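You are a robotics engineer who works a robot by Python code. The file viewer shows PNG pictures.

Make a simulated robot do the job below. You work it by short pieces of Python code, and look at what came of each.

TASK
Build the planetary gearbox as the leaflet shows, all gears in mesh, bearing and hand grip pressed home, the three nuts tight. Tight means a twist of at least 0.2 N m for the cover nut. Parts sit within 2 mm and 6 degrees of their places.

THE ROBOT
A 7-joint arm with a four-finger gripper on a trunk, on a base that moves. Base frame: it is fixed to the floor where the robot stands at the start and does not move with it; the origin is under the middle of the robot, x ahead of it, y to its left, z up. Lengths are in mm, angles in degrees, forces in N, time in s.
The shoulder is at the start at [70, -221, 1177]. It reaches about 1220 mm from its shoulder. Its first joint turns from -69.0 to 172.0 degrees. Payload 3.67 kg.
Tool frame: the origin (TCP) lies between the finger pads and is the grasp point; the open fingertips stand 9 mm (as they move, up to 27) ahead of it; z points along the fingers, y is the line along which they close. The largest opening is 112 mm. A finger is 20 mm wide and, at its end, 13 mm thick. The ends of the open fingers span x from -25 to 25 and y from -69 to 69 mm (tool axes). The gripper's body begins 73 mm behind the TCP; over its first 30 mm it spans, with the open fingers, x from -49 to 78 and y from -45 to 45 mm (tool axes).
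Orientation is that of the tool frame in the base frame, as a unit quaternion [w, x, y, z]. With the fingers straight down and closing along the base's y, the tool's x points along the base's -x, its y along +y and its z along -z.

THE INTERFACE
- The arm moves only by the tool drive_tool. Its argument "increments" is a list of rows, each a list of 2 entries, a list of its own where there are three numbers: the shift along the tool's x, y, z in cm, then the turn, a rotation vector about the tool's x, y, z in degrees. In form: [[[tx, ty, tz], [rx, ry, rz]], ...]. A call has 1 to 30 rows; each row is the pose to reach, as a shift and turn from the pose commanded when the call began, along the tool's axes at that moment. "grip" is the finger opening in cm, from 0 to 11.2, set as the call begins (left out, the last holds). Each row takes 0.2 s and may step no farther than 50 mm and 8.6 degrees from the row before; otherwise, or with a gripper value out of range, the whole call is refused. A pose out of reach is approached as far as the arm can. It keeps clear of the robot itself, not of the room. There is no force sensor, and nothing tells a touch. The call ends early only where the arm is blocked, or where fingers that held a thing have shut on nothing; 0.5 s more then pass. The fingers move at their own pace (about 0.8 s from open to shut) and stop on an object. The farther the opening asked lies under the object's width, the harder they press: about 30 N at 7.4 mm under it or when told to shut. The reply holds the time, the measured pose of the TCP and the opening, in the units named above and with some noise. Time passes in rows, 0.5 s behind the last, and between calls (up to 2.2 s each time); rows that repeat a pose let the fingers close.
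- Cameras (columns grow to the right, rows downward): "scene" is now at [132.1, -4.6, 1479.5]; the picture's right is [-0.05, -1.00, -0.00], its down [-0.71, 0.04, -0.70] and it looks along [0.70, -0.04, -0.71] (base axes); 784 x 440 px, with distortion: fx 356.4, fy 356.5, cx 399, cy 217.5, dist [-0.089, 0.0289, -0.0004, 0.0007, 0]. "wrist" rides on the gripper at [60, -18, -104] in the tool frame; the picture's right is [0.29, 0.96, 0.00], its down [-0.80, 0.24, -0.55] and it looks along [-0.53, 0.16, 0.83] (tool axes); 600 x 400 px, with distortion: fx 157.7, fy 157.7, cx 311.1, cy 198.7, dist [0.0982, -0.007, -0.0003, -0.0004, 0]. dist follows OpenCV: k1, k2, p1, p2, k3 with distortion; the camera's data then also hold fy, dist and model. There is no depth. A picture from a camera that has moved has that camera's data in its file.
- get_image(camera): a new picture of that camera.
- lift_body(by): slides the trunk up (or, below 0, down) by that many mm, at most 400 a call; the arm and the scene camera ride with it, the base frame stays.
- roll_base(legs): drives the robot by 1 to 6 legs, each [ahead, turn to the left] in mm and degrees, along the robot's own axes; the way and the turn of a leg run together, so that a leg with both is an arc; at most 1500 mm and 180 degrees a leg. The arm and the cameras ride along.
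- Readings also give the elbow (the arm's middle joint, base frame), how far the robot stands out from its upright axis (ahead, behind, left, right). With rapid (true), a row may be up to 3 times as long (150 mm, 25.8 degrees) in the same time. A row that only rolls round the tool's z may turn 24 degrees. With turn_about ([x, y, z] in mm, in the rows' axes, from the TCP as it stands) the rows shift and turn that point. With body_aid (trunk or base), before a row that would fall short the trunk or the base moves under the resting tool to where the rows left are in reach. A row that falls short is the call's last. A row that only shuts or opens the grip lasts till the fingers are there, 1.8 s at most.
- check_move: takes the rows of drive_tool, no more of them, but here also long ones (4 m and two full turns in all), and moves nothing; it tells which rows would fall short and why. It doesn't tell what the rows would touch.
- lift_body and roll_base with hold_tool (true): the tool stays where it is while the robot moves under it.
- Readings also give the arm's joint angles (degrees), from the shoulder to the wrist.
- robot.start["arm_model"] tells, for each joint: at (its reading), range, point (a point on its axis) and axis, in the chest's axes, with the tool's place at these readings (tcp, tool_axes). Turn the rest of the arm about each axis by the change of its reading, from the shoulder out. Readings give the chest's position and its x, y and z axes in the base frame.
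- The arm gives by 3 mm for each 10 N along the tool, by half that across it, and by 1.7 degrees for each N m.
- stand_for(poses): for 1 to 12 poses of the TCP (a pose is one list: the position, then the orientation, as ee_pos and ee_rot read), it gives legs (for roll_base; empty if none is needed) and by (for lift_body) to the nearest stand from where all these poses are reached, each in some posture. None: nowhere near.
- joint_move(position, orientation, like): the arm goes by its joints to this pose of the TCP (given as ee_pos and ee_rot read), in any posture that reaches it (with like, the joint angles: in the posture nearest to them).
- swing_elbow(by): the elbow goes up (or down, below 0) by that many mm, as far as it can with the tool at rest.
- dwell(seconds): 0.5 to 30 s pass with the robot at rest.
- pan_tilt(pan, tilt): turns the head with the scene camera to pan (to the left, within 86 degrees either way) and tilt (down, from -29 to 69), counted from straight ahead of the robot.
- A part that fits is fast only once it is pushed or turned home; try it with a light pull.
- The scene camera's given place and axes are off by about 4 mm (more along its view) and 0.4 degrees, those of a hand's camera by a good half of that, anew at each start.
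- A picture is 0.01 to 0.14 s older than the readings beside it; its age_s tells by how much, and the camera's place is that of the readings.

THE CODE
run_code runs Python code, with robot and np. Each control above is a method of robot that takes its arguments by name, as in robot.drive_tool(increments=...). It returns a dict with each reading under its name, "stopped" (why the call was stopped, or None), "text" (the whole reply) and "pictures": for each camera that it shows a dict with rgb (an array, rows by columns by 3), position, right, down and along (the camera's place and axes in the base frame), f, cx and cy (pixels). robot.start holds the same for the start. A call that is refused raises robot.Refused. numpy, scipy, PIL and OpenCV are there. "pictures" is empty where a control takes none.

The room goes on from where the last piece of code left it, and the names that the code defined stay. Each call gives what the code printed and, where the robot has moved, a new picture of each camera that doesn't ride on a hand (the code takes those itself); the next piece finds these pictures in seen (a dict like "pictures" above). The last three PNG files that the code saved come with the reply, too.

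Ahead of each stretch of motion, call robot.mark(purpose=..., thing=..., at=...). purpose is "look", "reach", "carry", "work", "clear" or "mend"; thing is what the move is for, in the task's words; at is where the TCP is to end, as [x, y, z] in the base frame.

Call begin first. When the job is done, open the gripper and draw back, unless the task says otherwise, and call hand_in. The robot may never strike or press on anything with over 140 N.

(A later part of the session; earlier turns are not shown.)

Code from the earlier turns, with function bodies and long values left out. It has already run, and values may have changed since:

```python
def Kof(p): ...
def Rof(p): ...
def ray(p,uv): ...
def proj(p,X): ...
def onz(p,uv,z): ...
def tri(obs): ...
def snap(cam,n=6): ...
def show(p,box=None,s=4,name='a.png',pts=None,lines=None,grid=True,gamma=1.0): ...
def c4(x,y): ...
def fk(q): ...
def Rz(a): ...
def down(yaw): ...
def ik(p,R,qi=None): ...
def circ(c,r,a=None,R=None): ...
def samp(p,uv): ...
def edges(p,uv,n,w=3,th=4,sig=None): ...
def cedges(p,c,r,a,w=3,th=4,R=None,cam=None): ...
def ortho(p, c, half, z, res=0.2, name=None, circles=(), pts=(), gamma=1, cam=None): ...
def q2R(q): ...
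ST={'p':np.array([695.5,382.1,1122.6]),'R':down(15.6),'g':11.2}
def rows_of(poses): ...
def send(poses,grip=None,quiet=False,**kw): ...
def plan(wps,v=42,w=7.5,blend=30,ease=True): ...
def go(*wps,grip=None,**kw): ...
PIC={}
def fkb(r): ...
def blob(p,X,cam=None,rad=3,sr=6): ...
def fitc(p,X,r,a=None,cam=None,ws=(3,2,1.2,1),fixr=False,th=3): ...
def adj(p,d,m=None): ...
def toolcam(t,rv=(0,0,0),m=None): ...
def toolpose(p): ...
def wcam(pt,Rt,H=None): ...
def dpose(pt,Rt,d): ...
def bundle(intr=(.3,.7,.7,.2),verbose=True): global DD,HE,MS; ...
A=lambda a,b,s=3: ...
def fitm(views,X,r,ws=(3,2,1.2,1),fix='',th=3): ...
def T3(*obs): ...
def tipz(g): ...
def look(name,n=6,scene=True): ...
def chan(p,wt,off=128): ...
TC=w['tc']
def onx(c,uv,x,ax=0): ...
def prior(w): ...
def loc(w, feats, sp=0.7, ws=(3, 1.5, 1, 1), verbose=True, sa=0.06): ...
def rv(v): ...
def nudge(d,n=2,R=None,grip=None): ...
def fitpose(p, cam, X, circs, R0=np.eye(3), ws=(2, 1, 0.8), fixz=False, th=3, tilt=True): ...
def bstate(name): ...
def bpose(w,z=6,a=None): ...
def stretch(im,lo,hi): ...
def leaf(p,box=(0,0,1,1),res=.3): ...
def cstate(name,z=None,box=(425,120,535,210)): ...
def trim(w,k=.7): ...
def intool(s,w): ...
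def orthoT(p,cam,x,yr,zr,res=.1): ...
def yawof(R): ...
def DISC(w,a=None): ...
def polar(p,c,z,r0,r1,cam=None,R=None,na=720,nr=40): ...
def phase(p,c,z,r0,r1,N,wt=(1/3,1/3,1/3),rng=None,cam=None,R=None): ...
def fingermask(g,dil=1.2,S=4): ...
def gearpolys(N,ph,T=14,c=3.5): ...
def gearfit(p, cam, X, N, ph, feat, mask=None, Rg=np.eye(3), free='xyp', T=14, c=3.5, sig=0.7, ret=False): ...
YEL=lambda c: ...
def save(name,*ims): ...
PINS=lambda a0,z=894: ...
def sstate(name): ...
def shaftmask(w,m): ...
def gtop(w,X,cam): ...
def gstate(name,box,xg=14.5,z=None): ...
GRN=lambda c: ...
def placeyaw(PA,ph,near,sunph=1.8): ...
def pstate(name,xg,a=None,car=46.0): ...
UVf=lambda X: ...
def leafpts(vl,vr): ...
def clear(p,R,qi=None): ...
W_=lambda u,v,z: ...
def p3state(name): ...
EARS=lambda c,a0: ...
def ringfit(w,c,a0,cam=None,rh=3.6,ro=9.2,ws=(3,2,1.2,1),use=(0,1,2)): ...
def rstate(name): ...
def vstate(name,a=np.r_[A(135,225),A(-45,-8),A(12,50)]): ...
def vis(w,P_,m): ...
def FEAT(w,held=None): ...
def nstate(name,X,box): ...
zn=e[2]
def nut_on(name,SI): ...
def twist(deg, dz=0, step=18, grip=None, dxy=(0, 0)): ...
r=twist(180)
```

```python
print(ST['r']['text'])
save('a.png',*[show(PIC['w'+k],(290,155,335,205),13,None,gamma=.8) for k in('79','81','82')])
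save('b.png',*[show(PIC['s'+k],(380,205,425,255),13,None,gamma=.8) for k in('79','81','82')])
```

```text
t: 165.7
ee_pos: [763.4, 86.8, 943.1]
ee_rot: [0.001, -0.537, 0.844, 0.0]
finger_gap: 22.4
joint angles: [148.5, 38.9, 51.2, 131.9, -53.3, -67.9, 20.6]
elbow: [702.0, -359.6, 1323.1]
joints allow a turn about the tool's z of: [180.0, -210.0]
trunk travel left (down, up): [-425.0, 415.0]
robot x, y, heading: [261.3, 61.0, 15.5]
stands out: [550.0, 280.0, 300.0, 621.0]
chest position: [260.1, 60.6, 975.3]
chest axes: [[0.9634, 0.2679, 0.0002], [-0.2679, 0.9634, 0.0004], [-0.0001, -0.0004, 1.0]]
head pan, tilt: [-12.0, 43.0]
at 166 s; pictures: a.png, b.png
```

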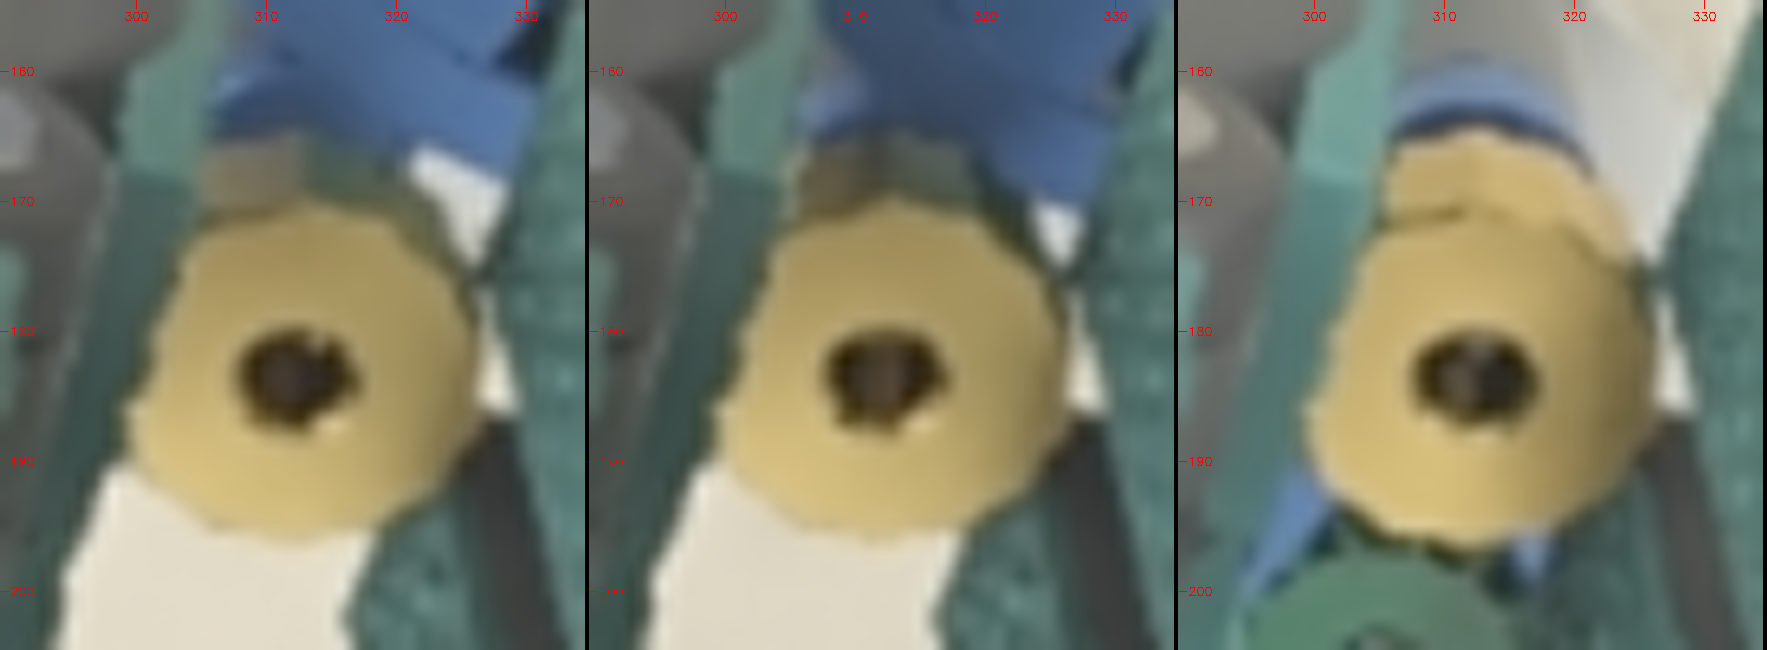

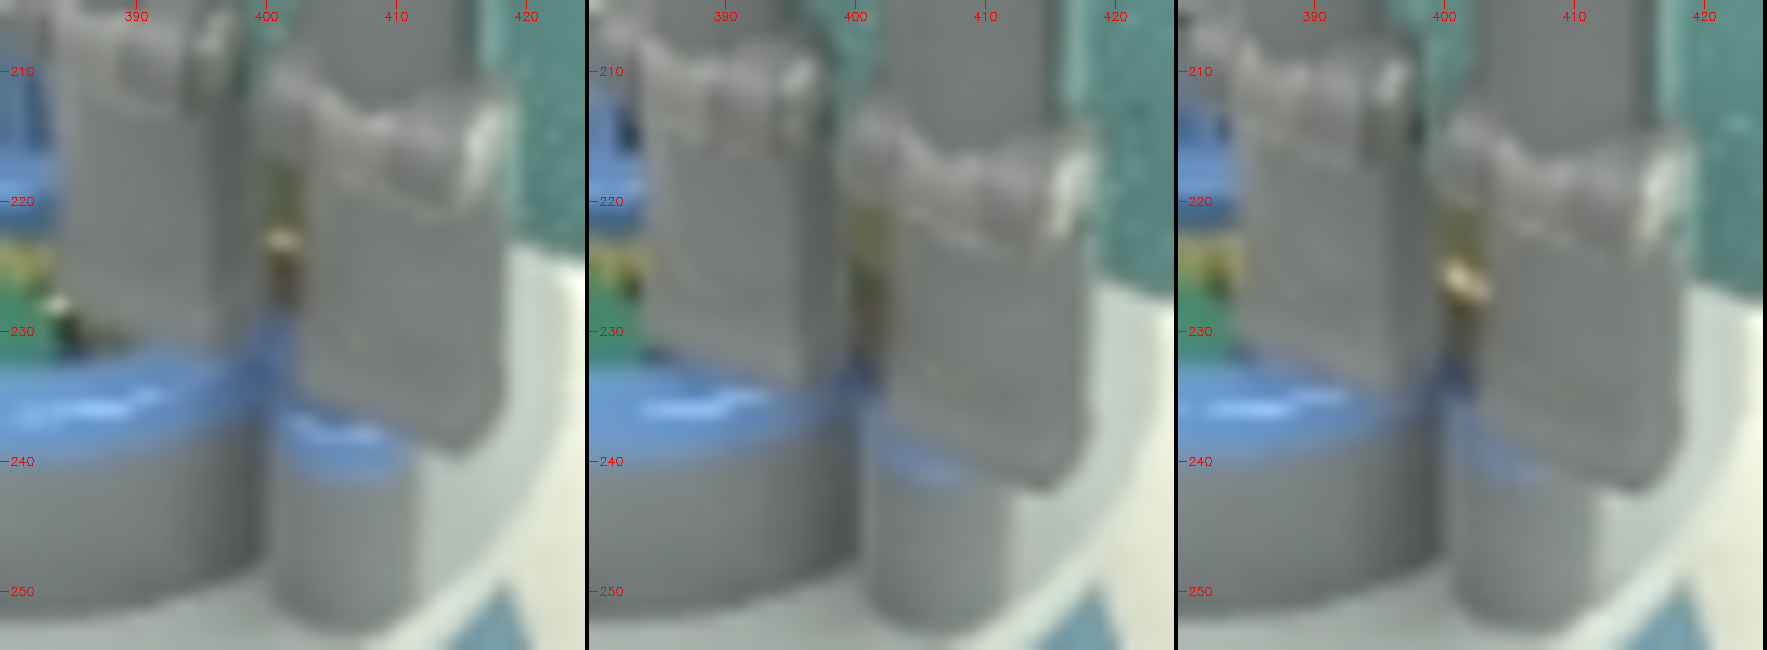

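```python
def nutang(w,z=None):
    z=zn if z is None else z
    # radial profile of the rim in the tool frame -> phase of the 12-fold harmonic
    c=fitc(w,[0,0,z],3.8,cam=TC,ws=(2,1.2,1))[0]
    a=np.arange(130,232,2.5);aa,e,n=cedges(chan(w,[1,0,-1]),c,11.9,a,2,2.5,cam=TC)
    P=np.array([onz(TC,q,z) for q in e]).reshape(-1,3);rr=np.linalg.norm(P[:,:2]-c[:2],axis=1);t=np.arctan2(P[:,1]-c[1],P[:,0]-c[0])
    M=np.c_[np.ones_like(t),np.cos(t),np.sin(t),np.cos(12*t),np.sin(12*t)];x=np.linalg.lstsq(M,rr,rcond=None)[0]
    return round(float(np.degrees(np.arctan2(x[4],x[3]))/12),1),round(float(np.hypot(x[3],x[4])),2)
for k in('78','79','81','82'): print(k,nutang(PIC['w'+k]))
r=twist(90);print(r['ee_pos'],r['finger_gap'],r['stopped'],r['joints allow a turn about the tool\'s z of'])
w,s,e=nut_on('83',2);print(nutang(w))
```

```text
78 (9.7, 0.08)
79 (11.8, 0.06)
81 (13.5, 0.06)
82 (12.7, 0.13)
t 167.2 cmd [765.   86.2 939.5] err [-1.6  1.1  3.3] [0.14 0.09 0.29] gap 22.4 q [163  26  34 132 -39 -54  95] chest z 977.8
[763.4, 87.3, 942.8] 22.4 None [90.0, -300.0]
ee [763.4  87.3 942.8] fk [764.5  87.3 944.2] fromcam [763.3  87.3 942.1] roterr [ 0.26 -0.06  0.33]
[19, 14, 19]
loc [763.48  86.5  941.9 ] d [ 0.12 -0.78 -0.57 -0.02 -0.01 -0.01] res 0.14 52
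nut in hand [ 0.09 -0.14 15.06] 3.56 [-0.77 -0.29 15.06] cmd err [-1.52  0.34  2.43]
nut bottom vs stud top [ -1.12   0.64 -12.07] yaw -24.67
(11.5, 0.07)
at 167 s; pictures: scene, a.png
```

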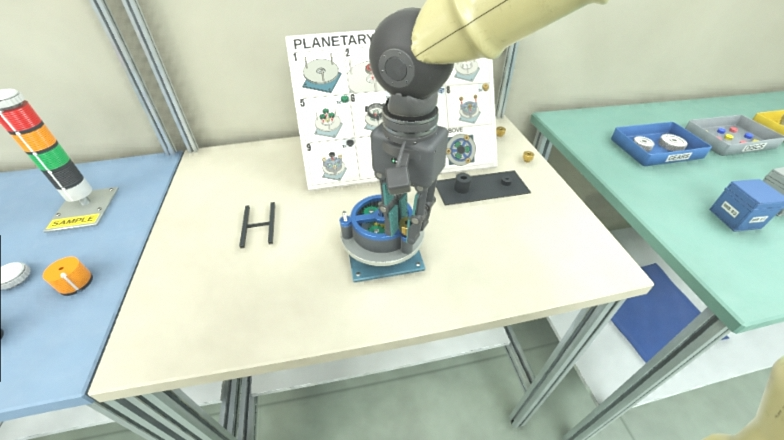

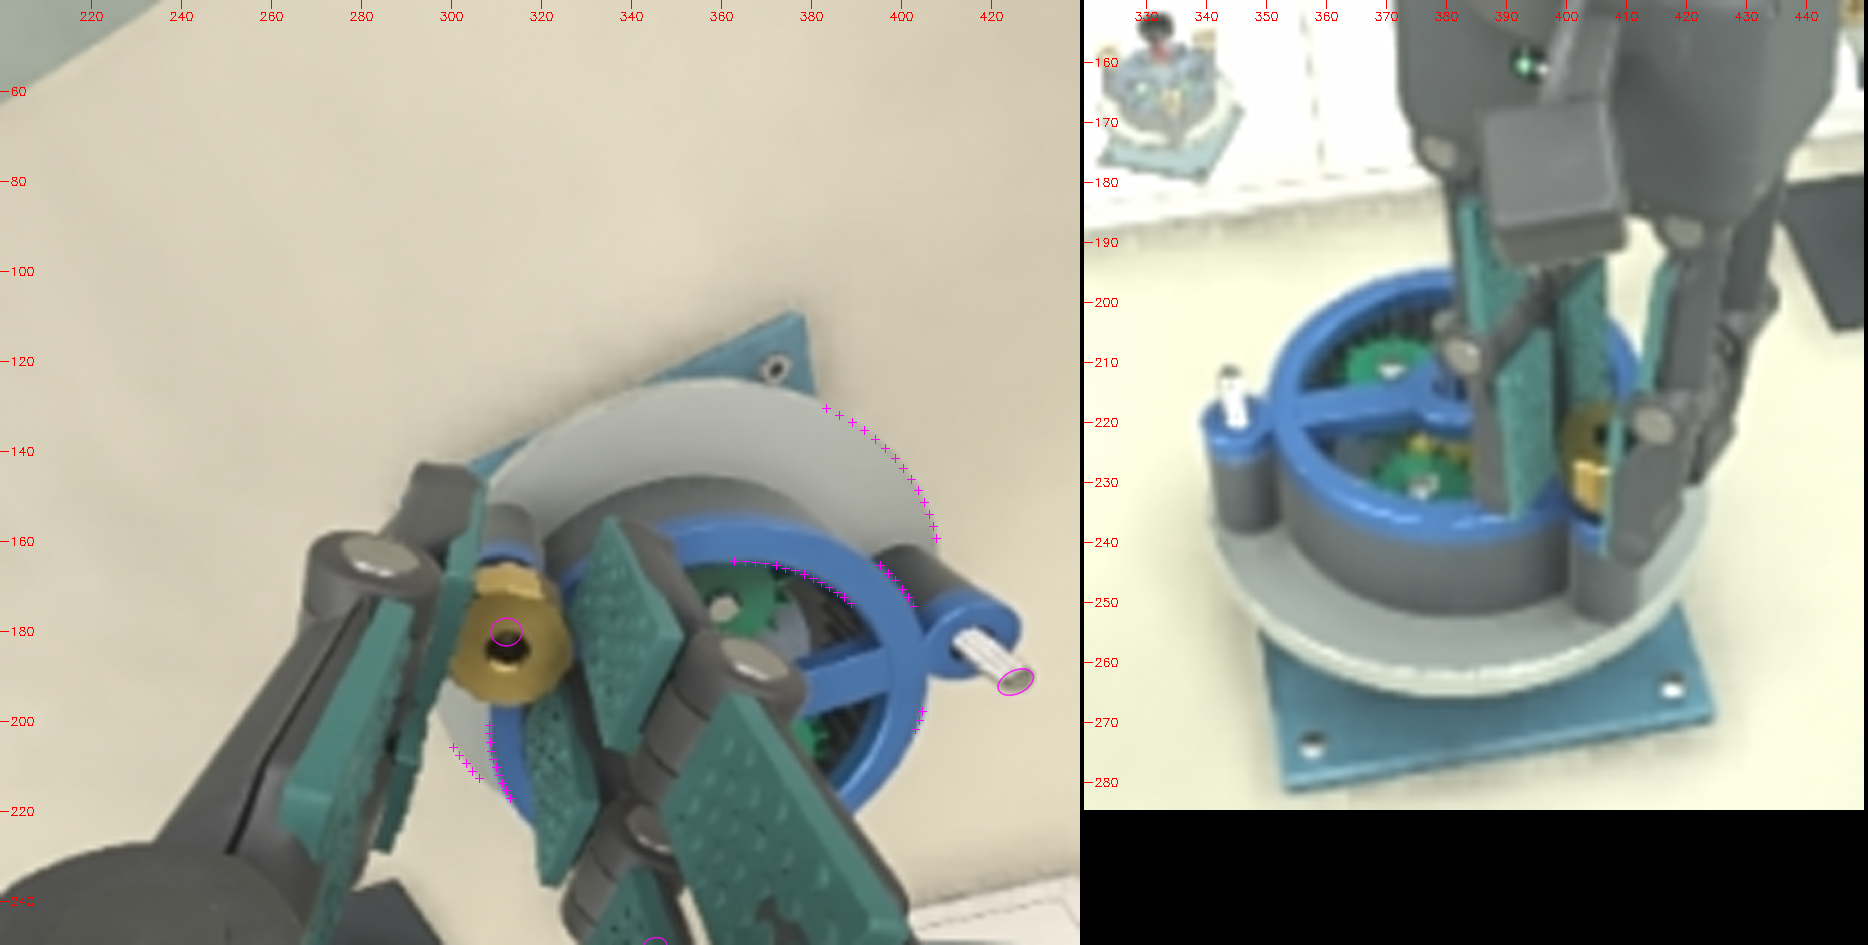

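```python
r=twist(45,step=12);print(r['ee_pos'],r['finger_gap'],r['stopped'],r['joints allow a turn about the tool\'s z of'])
w,s,e=nut_on('84',2);print(nutang(w))
save('b.png',*[show(PIC['w'+k],(290,155,335,205),13,None,gamma=.8) for k in('82','83','84')])
```

```text
t 168.5 cmd [765.   86.2 939.5] err [-1.5  0.   2.8] [0.16 0.03 0.2 ] gap 22.4 q [168  16  25 132 -26 -47 127] chest z 978.0
[763.5, 86.2, 942.3] 22.4 None [50.0, -340.0]
ee [763.5  86.2 942.3] fk [764.7  87.1 943.3] fromcam [764.4  87.3 942.2] roterr [0.12 0.02 0.16]
[31, 27, 16]
loc [764.25  87.12 941.13] d [ 0.28  0.36 -1.11 -0.    0.02  0.  ] res 0.1 73
nut in hand [-0.56 -0.21 15.06] 3.96 [-0.43 -0.   15.06] cmd err [-0.75  0.96  1.67]
nut bottom vs stud top [ -0.42   1.19 -12.83] yaw -69.84
(12.5, 0.09)
at 168 s; pictures: scene, a.png, b.png
```

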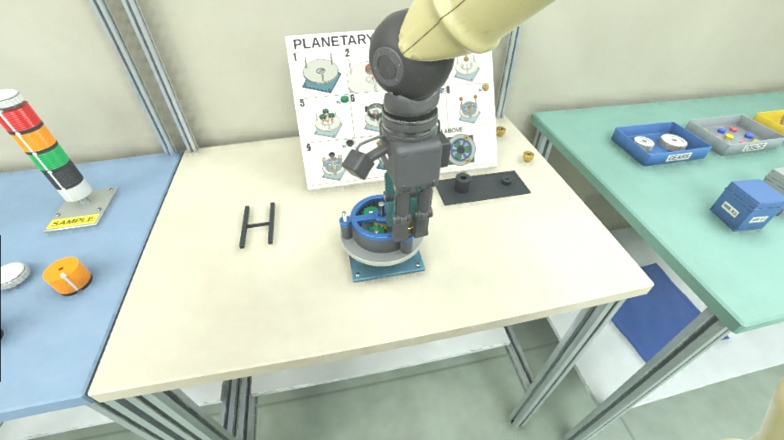

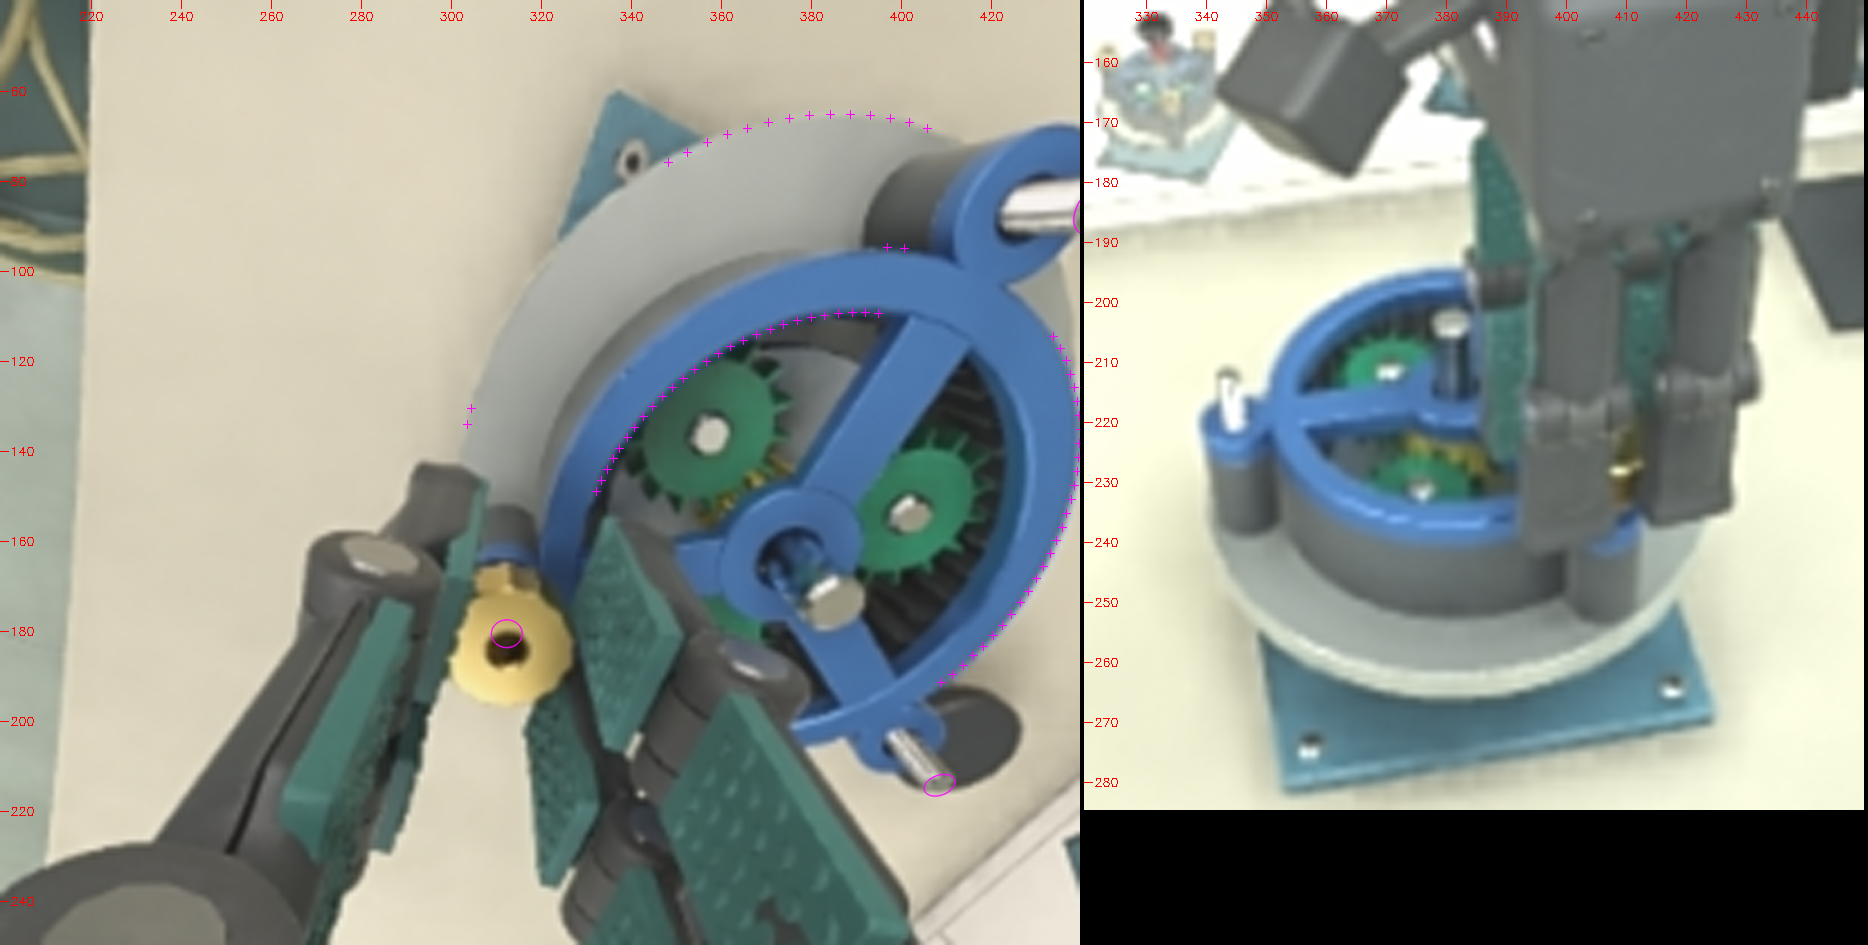

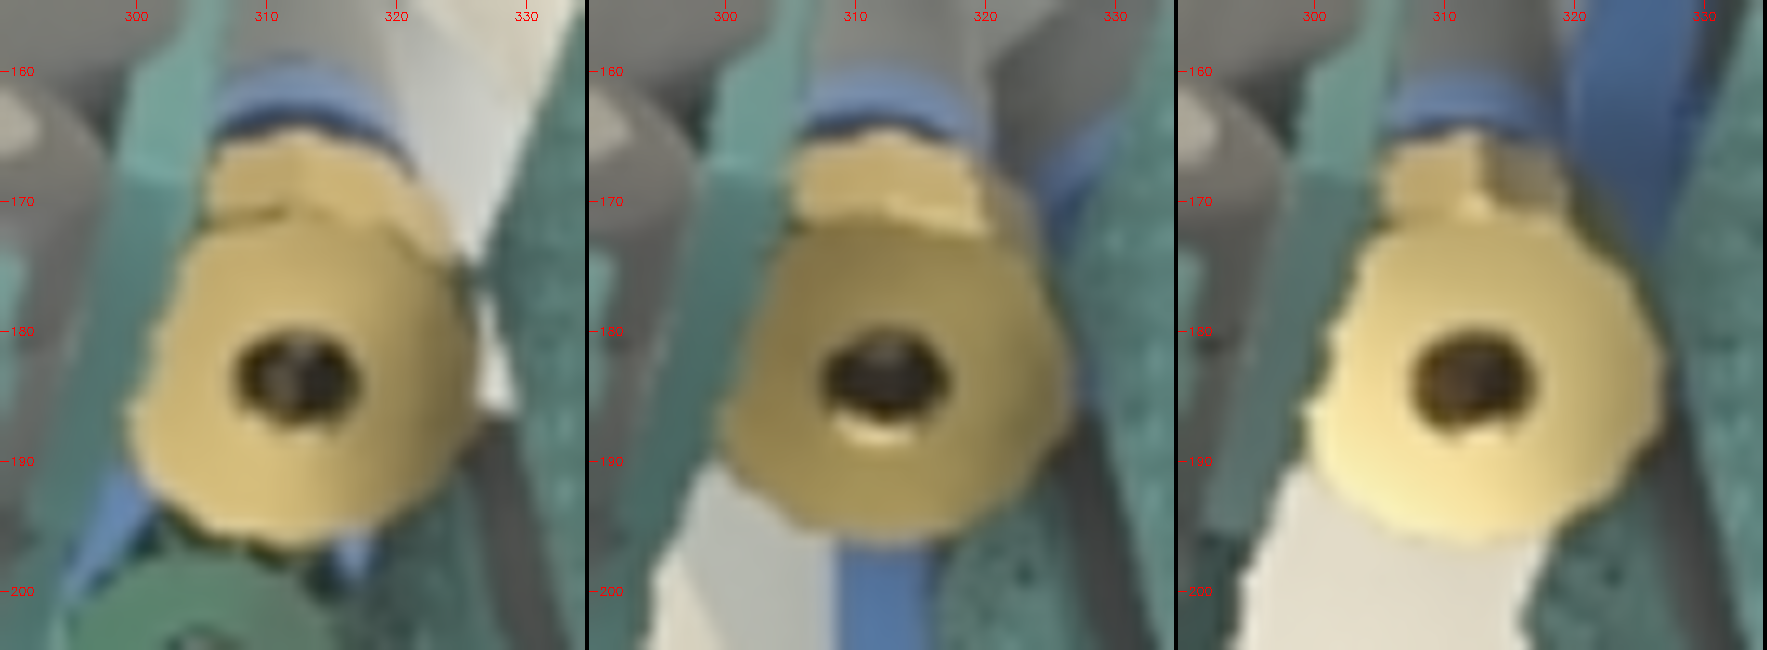

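```python
r=twist(35,dz=-.3,step=12);print(r['ee_pos'],r['finger_gap'],r['stopped'],r['joints allow a turn about the tool\'s z of'],r['elbow'])
w,s,e=nut_on('85',2);print(nutang(w))
save('b.png',*[show(PIC['w'+k],(290,155,335,205),13,None,gamma=.8) for k in('83','84','85')])
```

```text
t 169.6 cmd [765.   86.2 939.2] err [-1.3 -0.1  3. ] [ 0.09  0.07 -0.11] gap 22.4 q [170  13  24 132 -22 -46 158] chest z 977.9
[763.7, 86.1, 942.2] 22.4 None [10.0, -360.0] [534.3, -200.3, 1472.7]
ee [763.7  86.1 942.2] fk [764.4  86.3 942.7] fromcam [765.3  86.2 940.7] roterr [ 0.18 -0.01 -0.22]
[67, 20, 34]
loc [764.56  87.19 940.51] d [ 0.03  1.03 -0.94 -0.   -0.01  0.  ] res 0.22 121
nut in hand [-0.56 -0.18 15.06] 3.99 [-0.37 -0.04 15.06] cmd err [-0.44  1.04  1.35]
nut bottom vs stud top [ -0.08   1.3  -13.45] yaw -105.22
(14.3, 0.06)
at 170 s; pictures: scene, a.png, b.png
```

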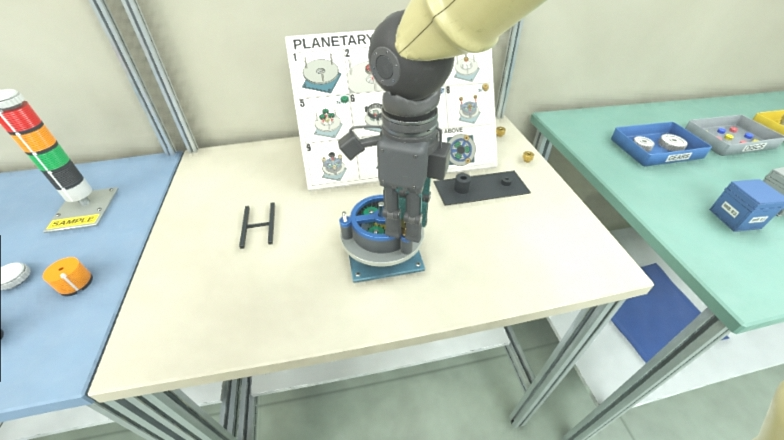

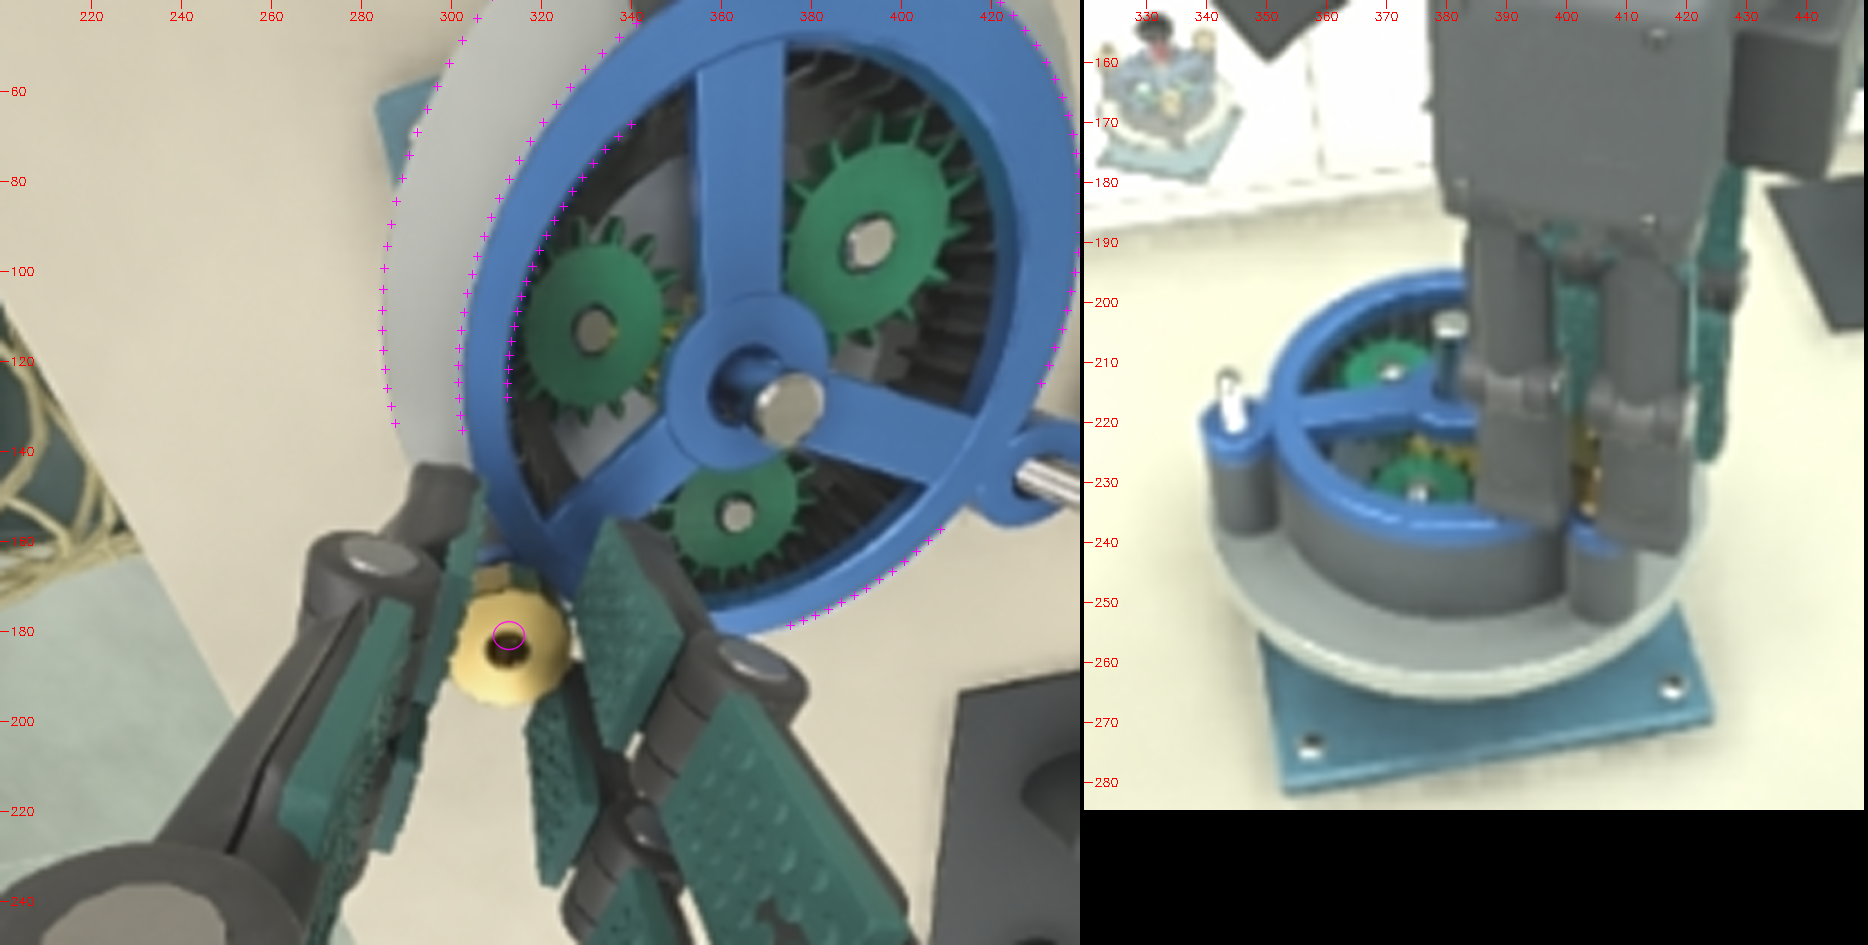

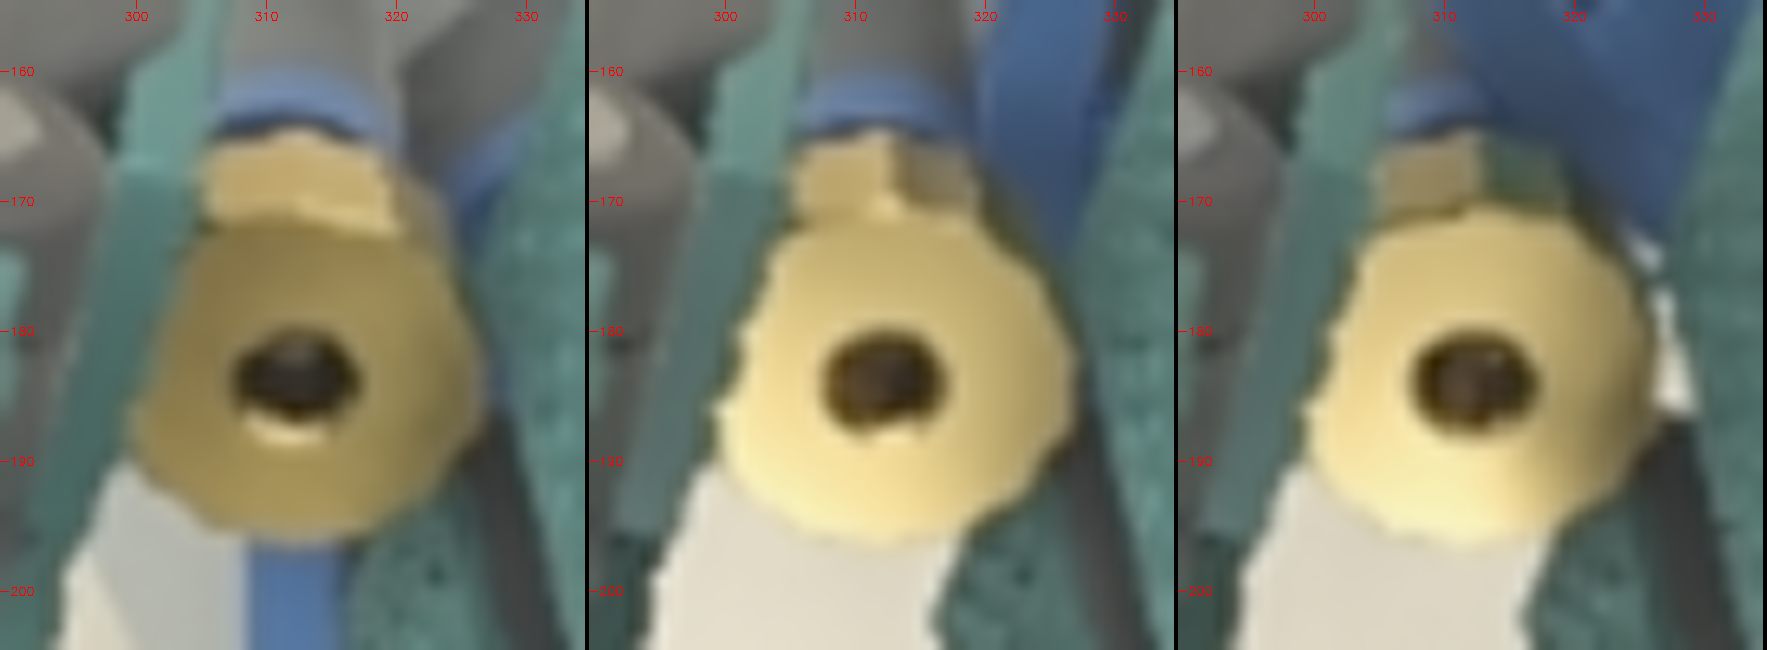

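```python
def tw_poses(p0,R0,deg,d=(0,0,0),step=18):
    N=1
    while True:
        k=np.arange(N);wt=np.minimum(1,np.minimum(k+1,N-k)/2.0)
        if abs(deg)*wt.max()/wt.sum()<=step: break
        N+=1
    f=np.cumsum(wt)/wt.sum()
    return [(p0+np.array(d)*t,Rz(-deg*t)@R0) for t in f]
robot.mark(purpose='work',thing='cover nut',at=[764.6,86.5,940])
ps=[(ST['p'].copy(),ST['R'].copy())]+tw_poses(ST['p'],ST['R'],-330,(0,0,0),22)
r=send(ps,grip=33);print(r['joints allow a turn about the tool\'s z of'],r['elbow'])
w,s,e=nut_on('86',2);print(nutang(w))
```

```text
t 173.6 cmd [765.   86.2 939.2] err [-1.1 -1.   0.7] [ 0.24 -0.27  0.18] gap 32.3 q [ 123   48   79  132  -64  -86 -128] chest z 977.1
[340.0, -50.0] [790.7, -395.0, 1176.7]
ee [763.9  85.2 939.9] fk [764.8  86.2 939.6] fromcam [765.   86.5 938.5] roterr [ 0.18 -0.25  0.08]
[50, 0, 23]
loc [764.96  86.02 937.98] d [ 0.5   0.16 -1.22 -0.02 -0.02 -0.  ] res 0.1 73
nut in hand [-1.91 -0.32 15.06] 4.05 [-1.88  0.17 15.06] cmd err [-0.03 -0.14 -1.18]
nut bottom vs stud top [  0.49   0.12 -15.98] yaw -134.92
(6.7, 0.02)
at 174 s; pictures: scene, a.png
```

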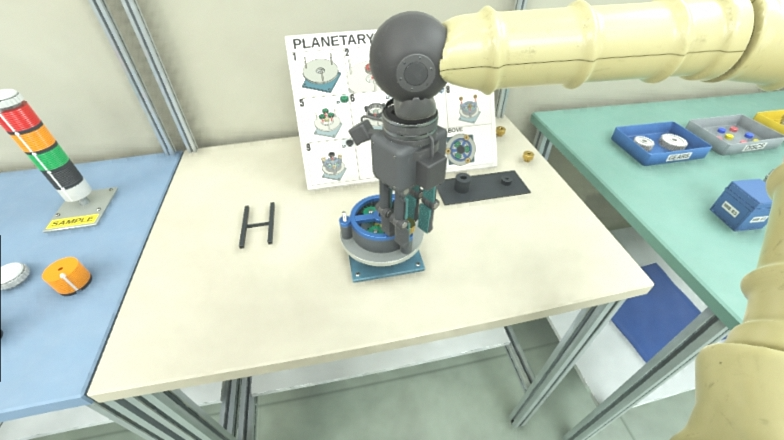

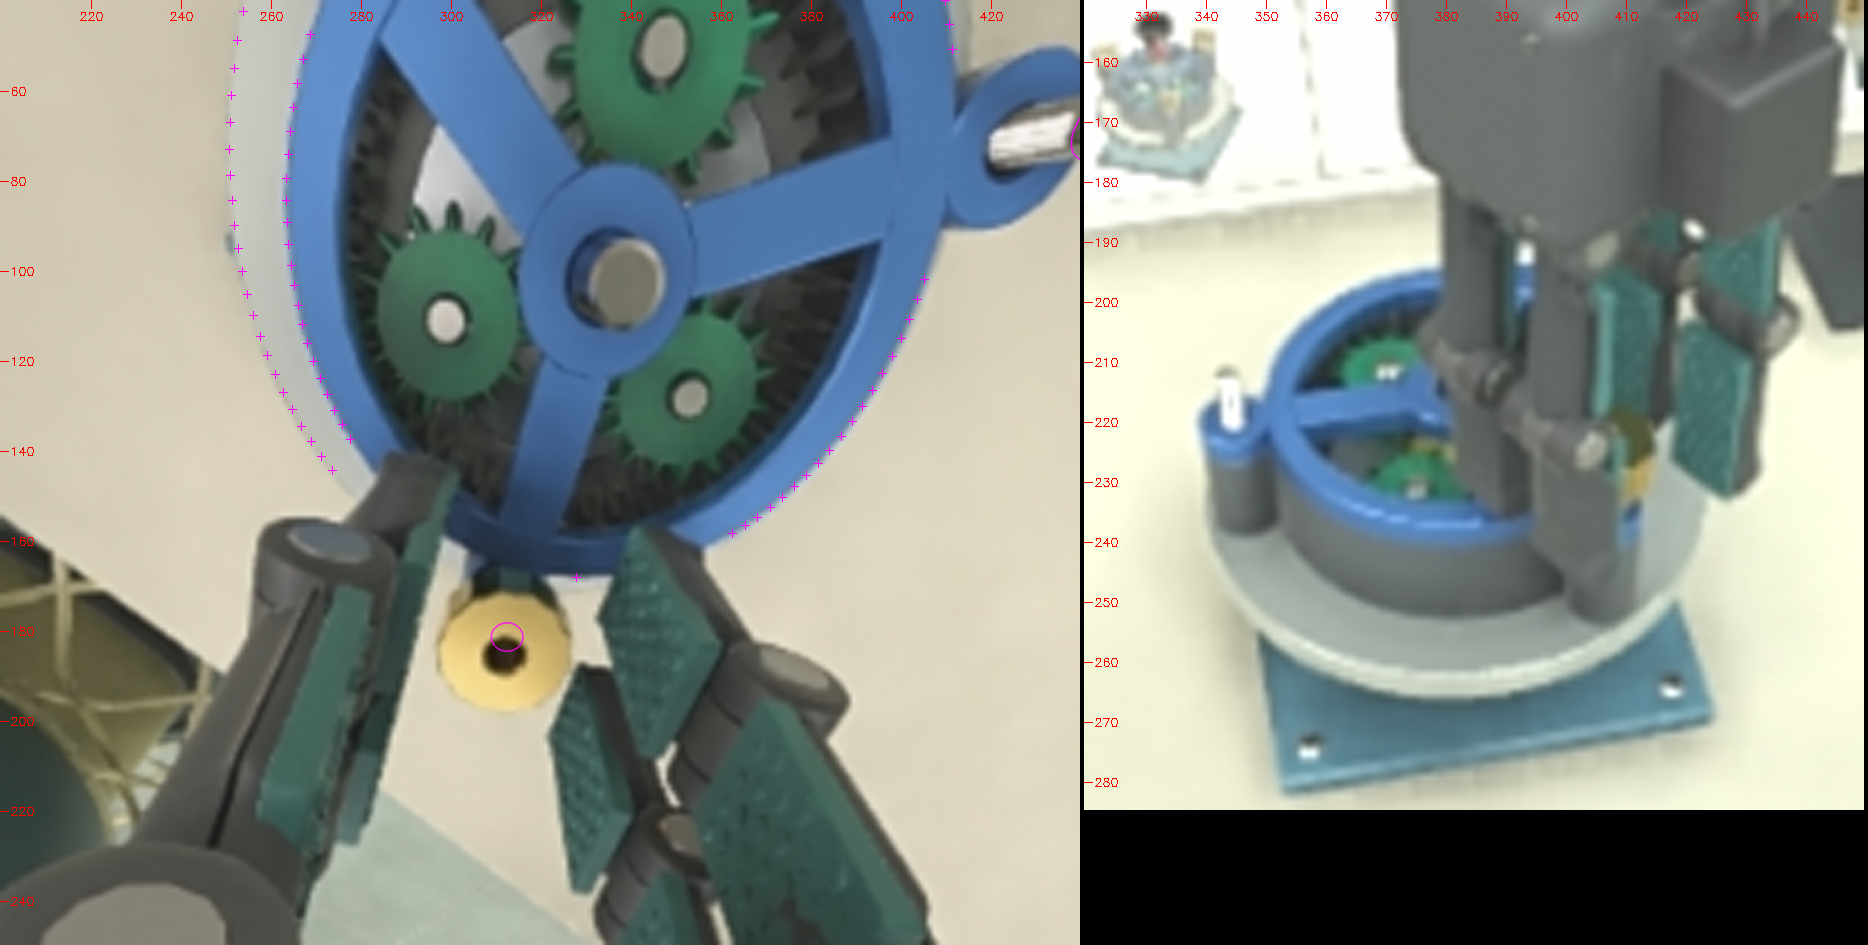

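```python
p1=ST['p']+[-.3,0.1,1.5]
ps=[(p1,ST['R'].copy())]*3+tw_poses(p1,ST['R'],165,(0,0,-1.2),18)
r=send(ps,grip=12);print(r['joints allow a turn about the tool\'s z of'],r['elbow'])
w,s,e=nut_on('87',2);print(nutang(w))
save('b.png',*[show(PIC['w'+k],(290,155,335,205),13,None,gamma=.8) for k in('85','86','87')])
```

```text
t 176.8 cmd [764.7  86.3 939.5] err [-1.2  0.2  0.9] [ 0.16 -0.04 -0.16] gap 22.4 q [145  41  55 132 -56 -70  28] chest z 977.9
[180.0, -210.0] [719.2, -373.0, 1301.1]
ee [763.5  86.5 940.4] fk [764.2  85.7 940.6] fromcam [764.3  85.9 939.7] roterr [ 0.16 -0.02 -0.08]
[7, 0, 11]
loc [763.98  85.37 939.3 ] d [ 0.09 -0.83 -0.74 -0.01  0.   -0.  ] res 0.17 17
nut in hand [-0.92  0.05 15.06] 3.88 [-1.65  0.4  15.06] cmd err [-0.72 -0.88 -0.17]
nut bottom vs stud top [ -0.66  -0.54 -14.67] yaw 59.91
(6.3, 0.13)
at 177 s; pictures: scene, a.png, b.png
```

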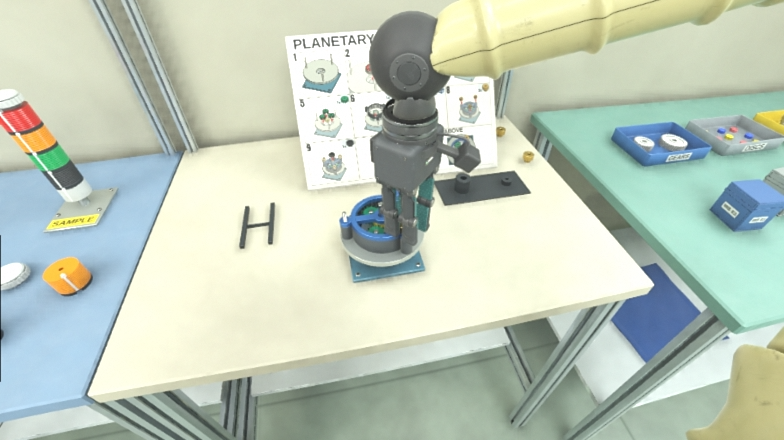

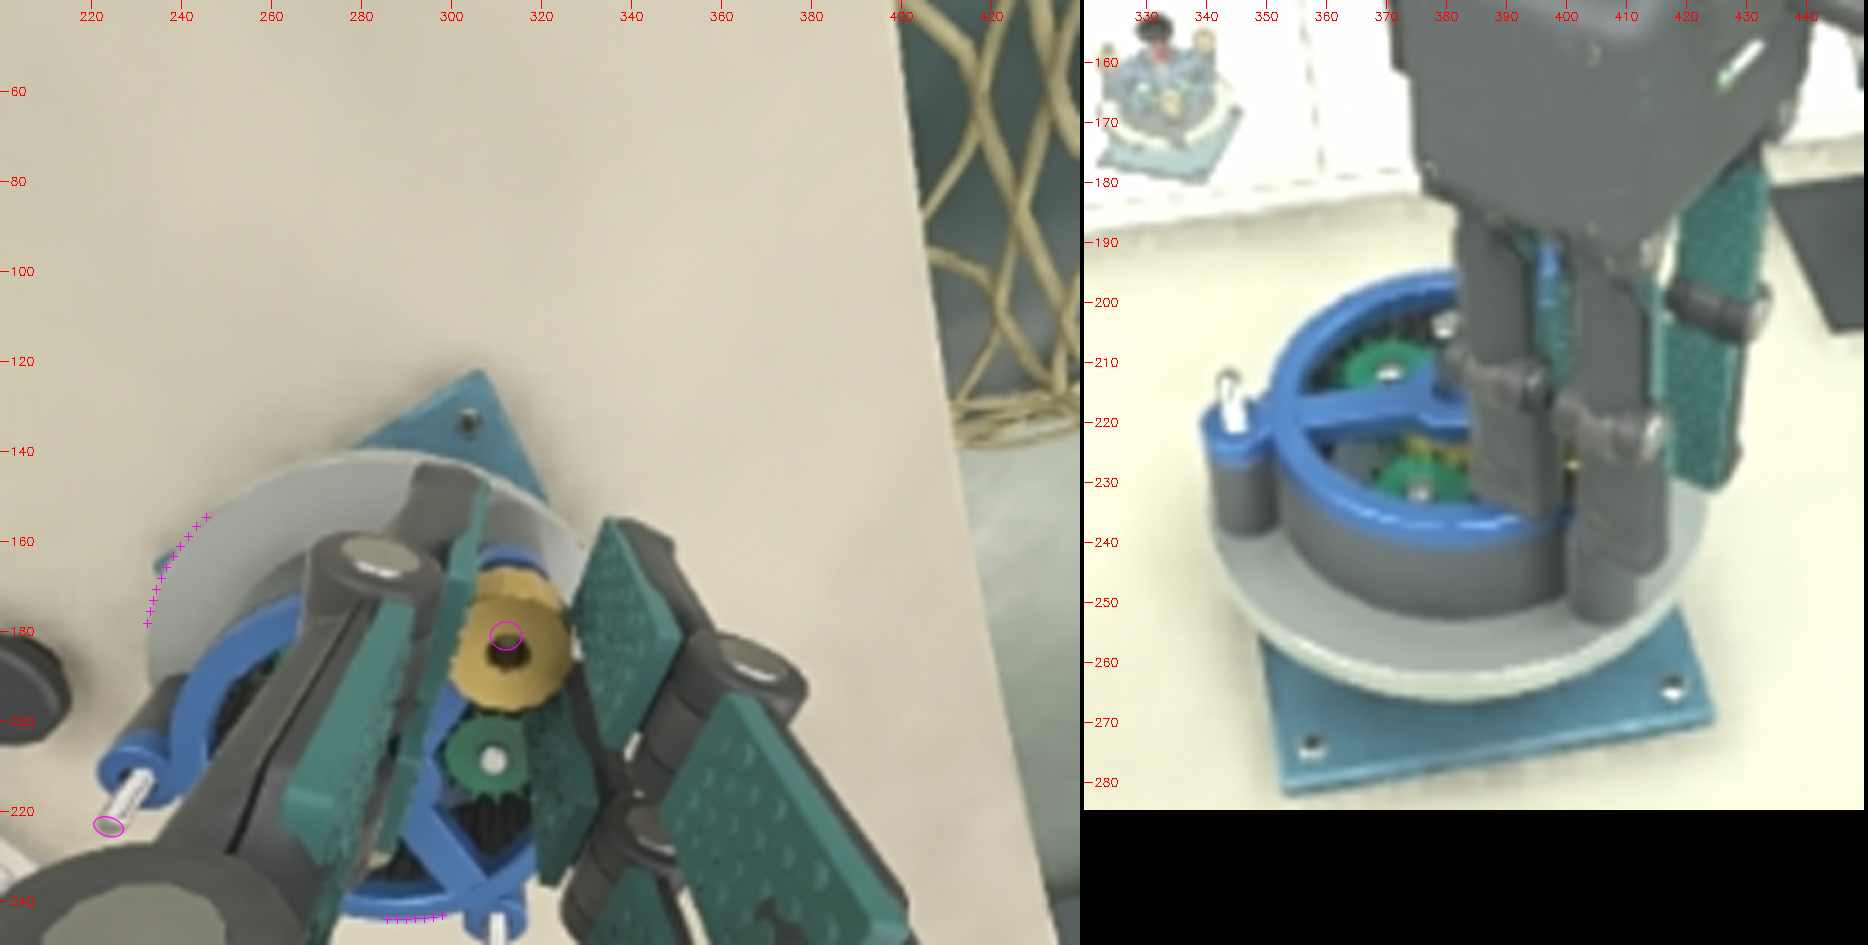

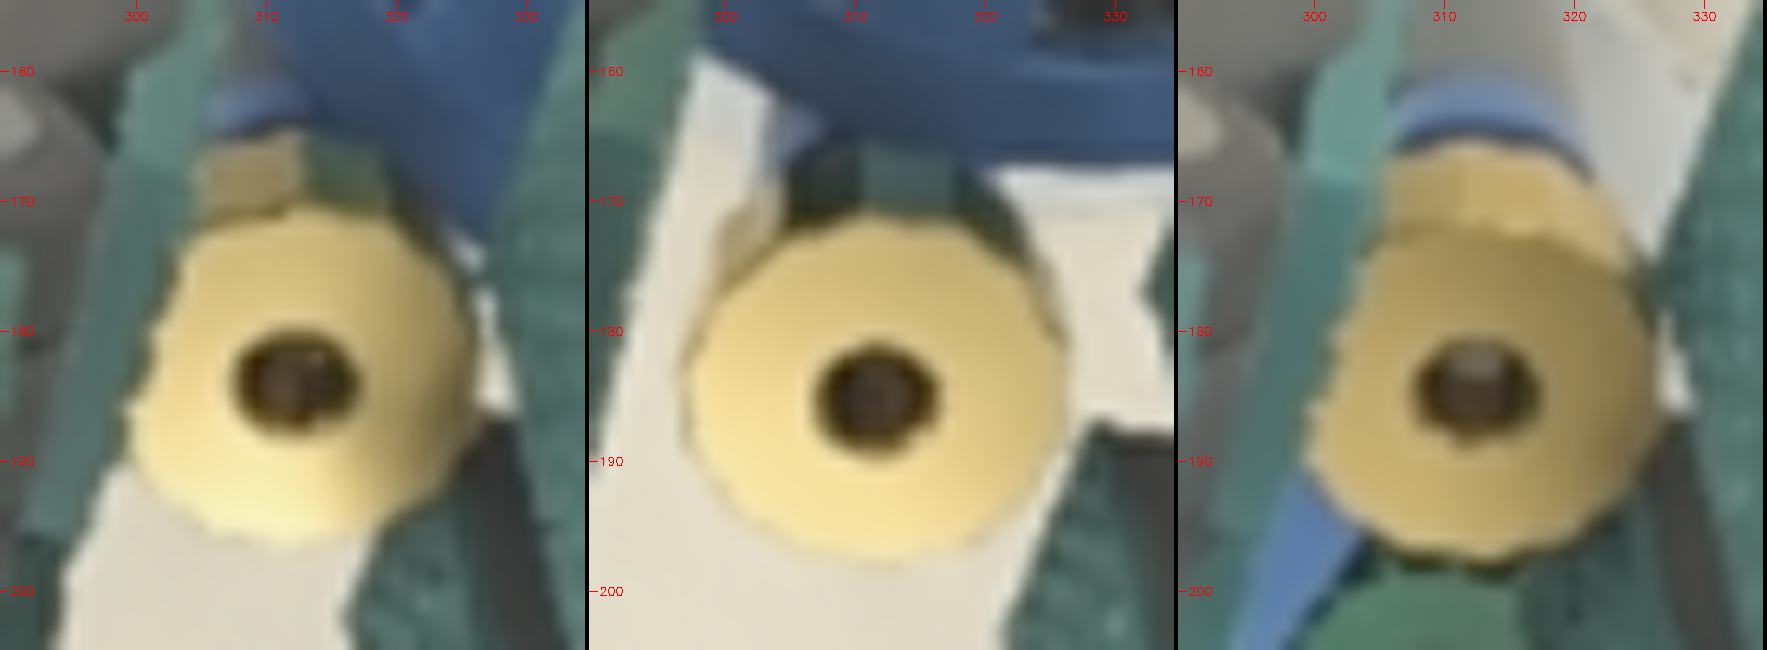

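```python
r=twist(160,dz=-1.6);print(r['joints allow a turn about the tool\'s z of'],r['elbow'])
w,s,e=nut_on('88',2);print(nutang(w))
save('b.png',*[show(PIC['w'+k],(290,155,335,205),13,None,gamma=.8) for k in('85','87','88')])
```

```text
t 179.2 cmd [764.7  86.3 937.9] err [-1.   0.4  2. ] [ 0.31 -0.19 -0.3 ] gap 22.4 q [169  15  25 132 -26 -46 157] chest z 977.4
[10.0, -360.0] [546.5, -216.5, 1468.9]
ee [763.7  86.7 939.9] fk [764.8  85.7 939.9] fromcam [764.8  86.5 938.3] roterr [ 0.33 -0.26 -0.31]
[50, 26, 33]
loc [764.65  86.87 937.76] d [ 0.4   0.29 -1.33  0.    0.01 -0.  ] res 0.17 108
nut in hand [-1.24  0.17 15.06] 4.11 [-1.42  0.66 15.06] cmd err [-0.05  0.61 -0.1 ]
nut bottom vs stud top [  0.15   1.07 -16.2 ] yaw -100.31
(6.9, 0.12)
at 179 s; pictures: scene, a.png, b.png
```

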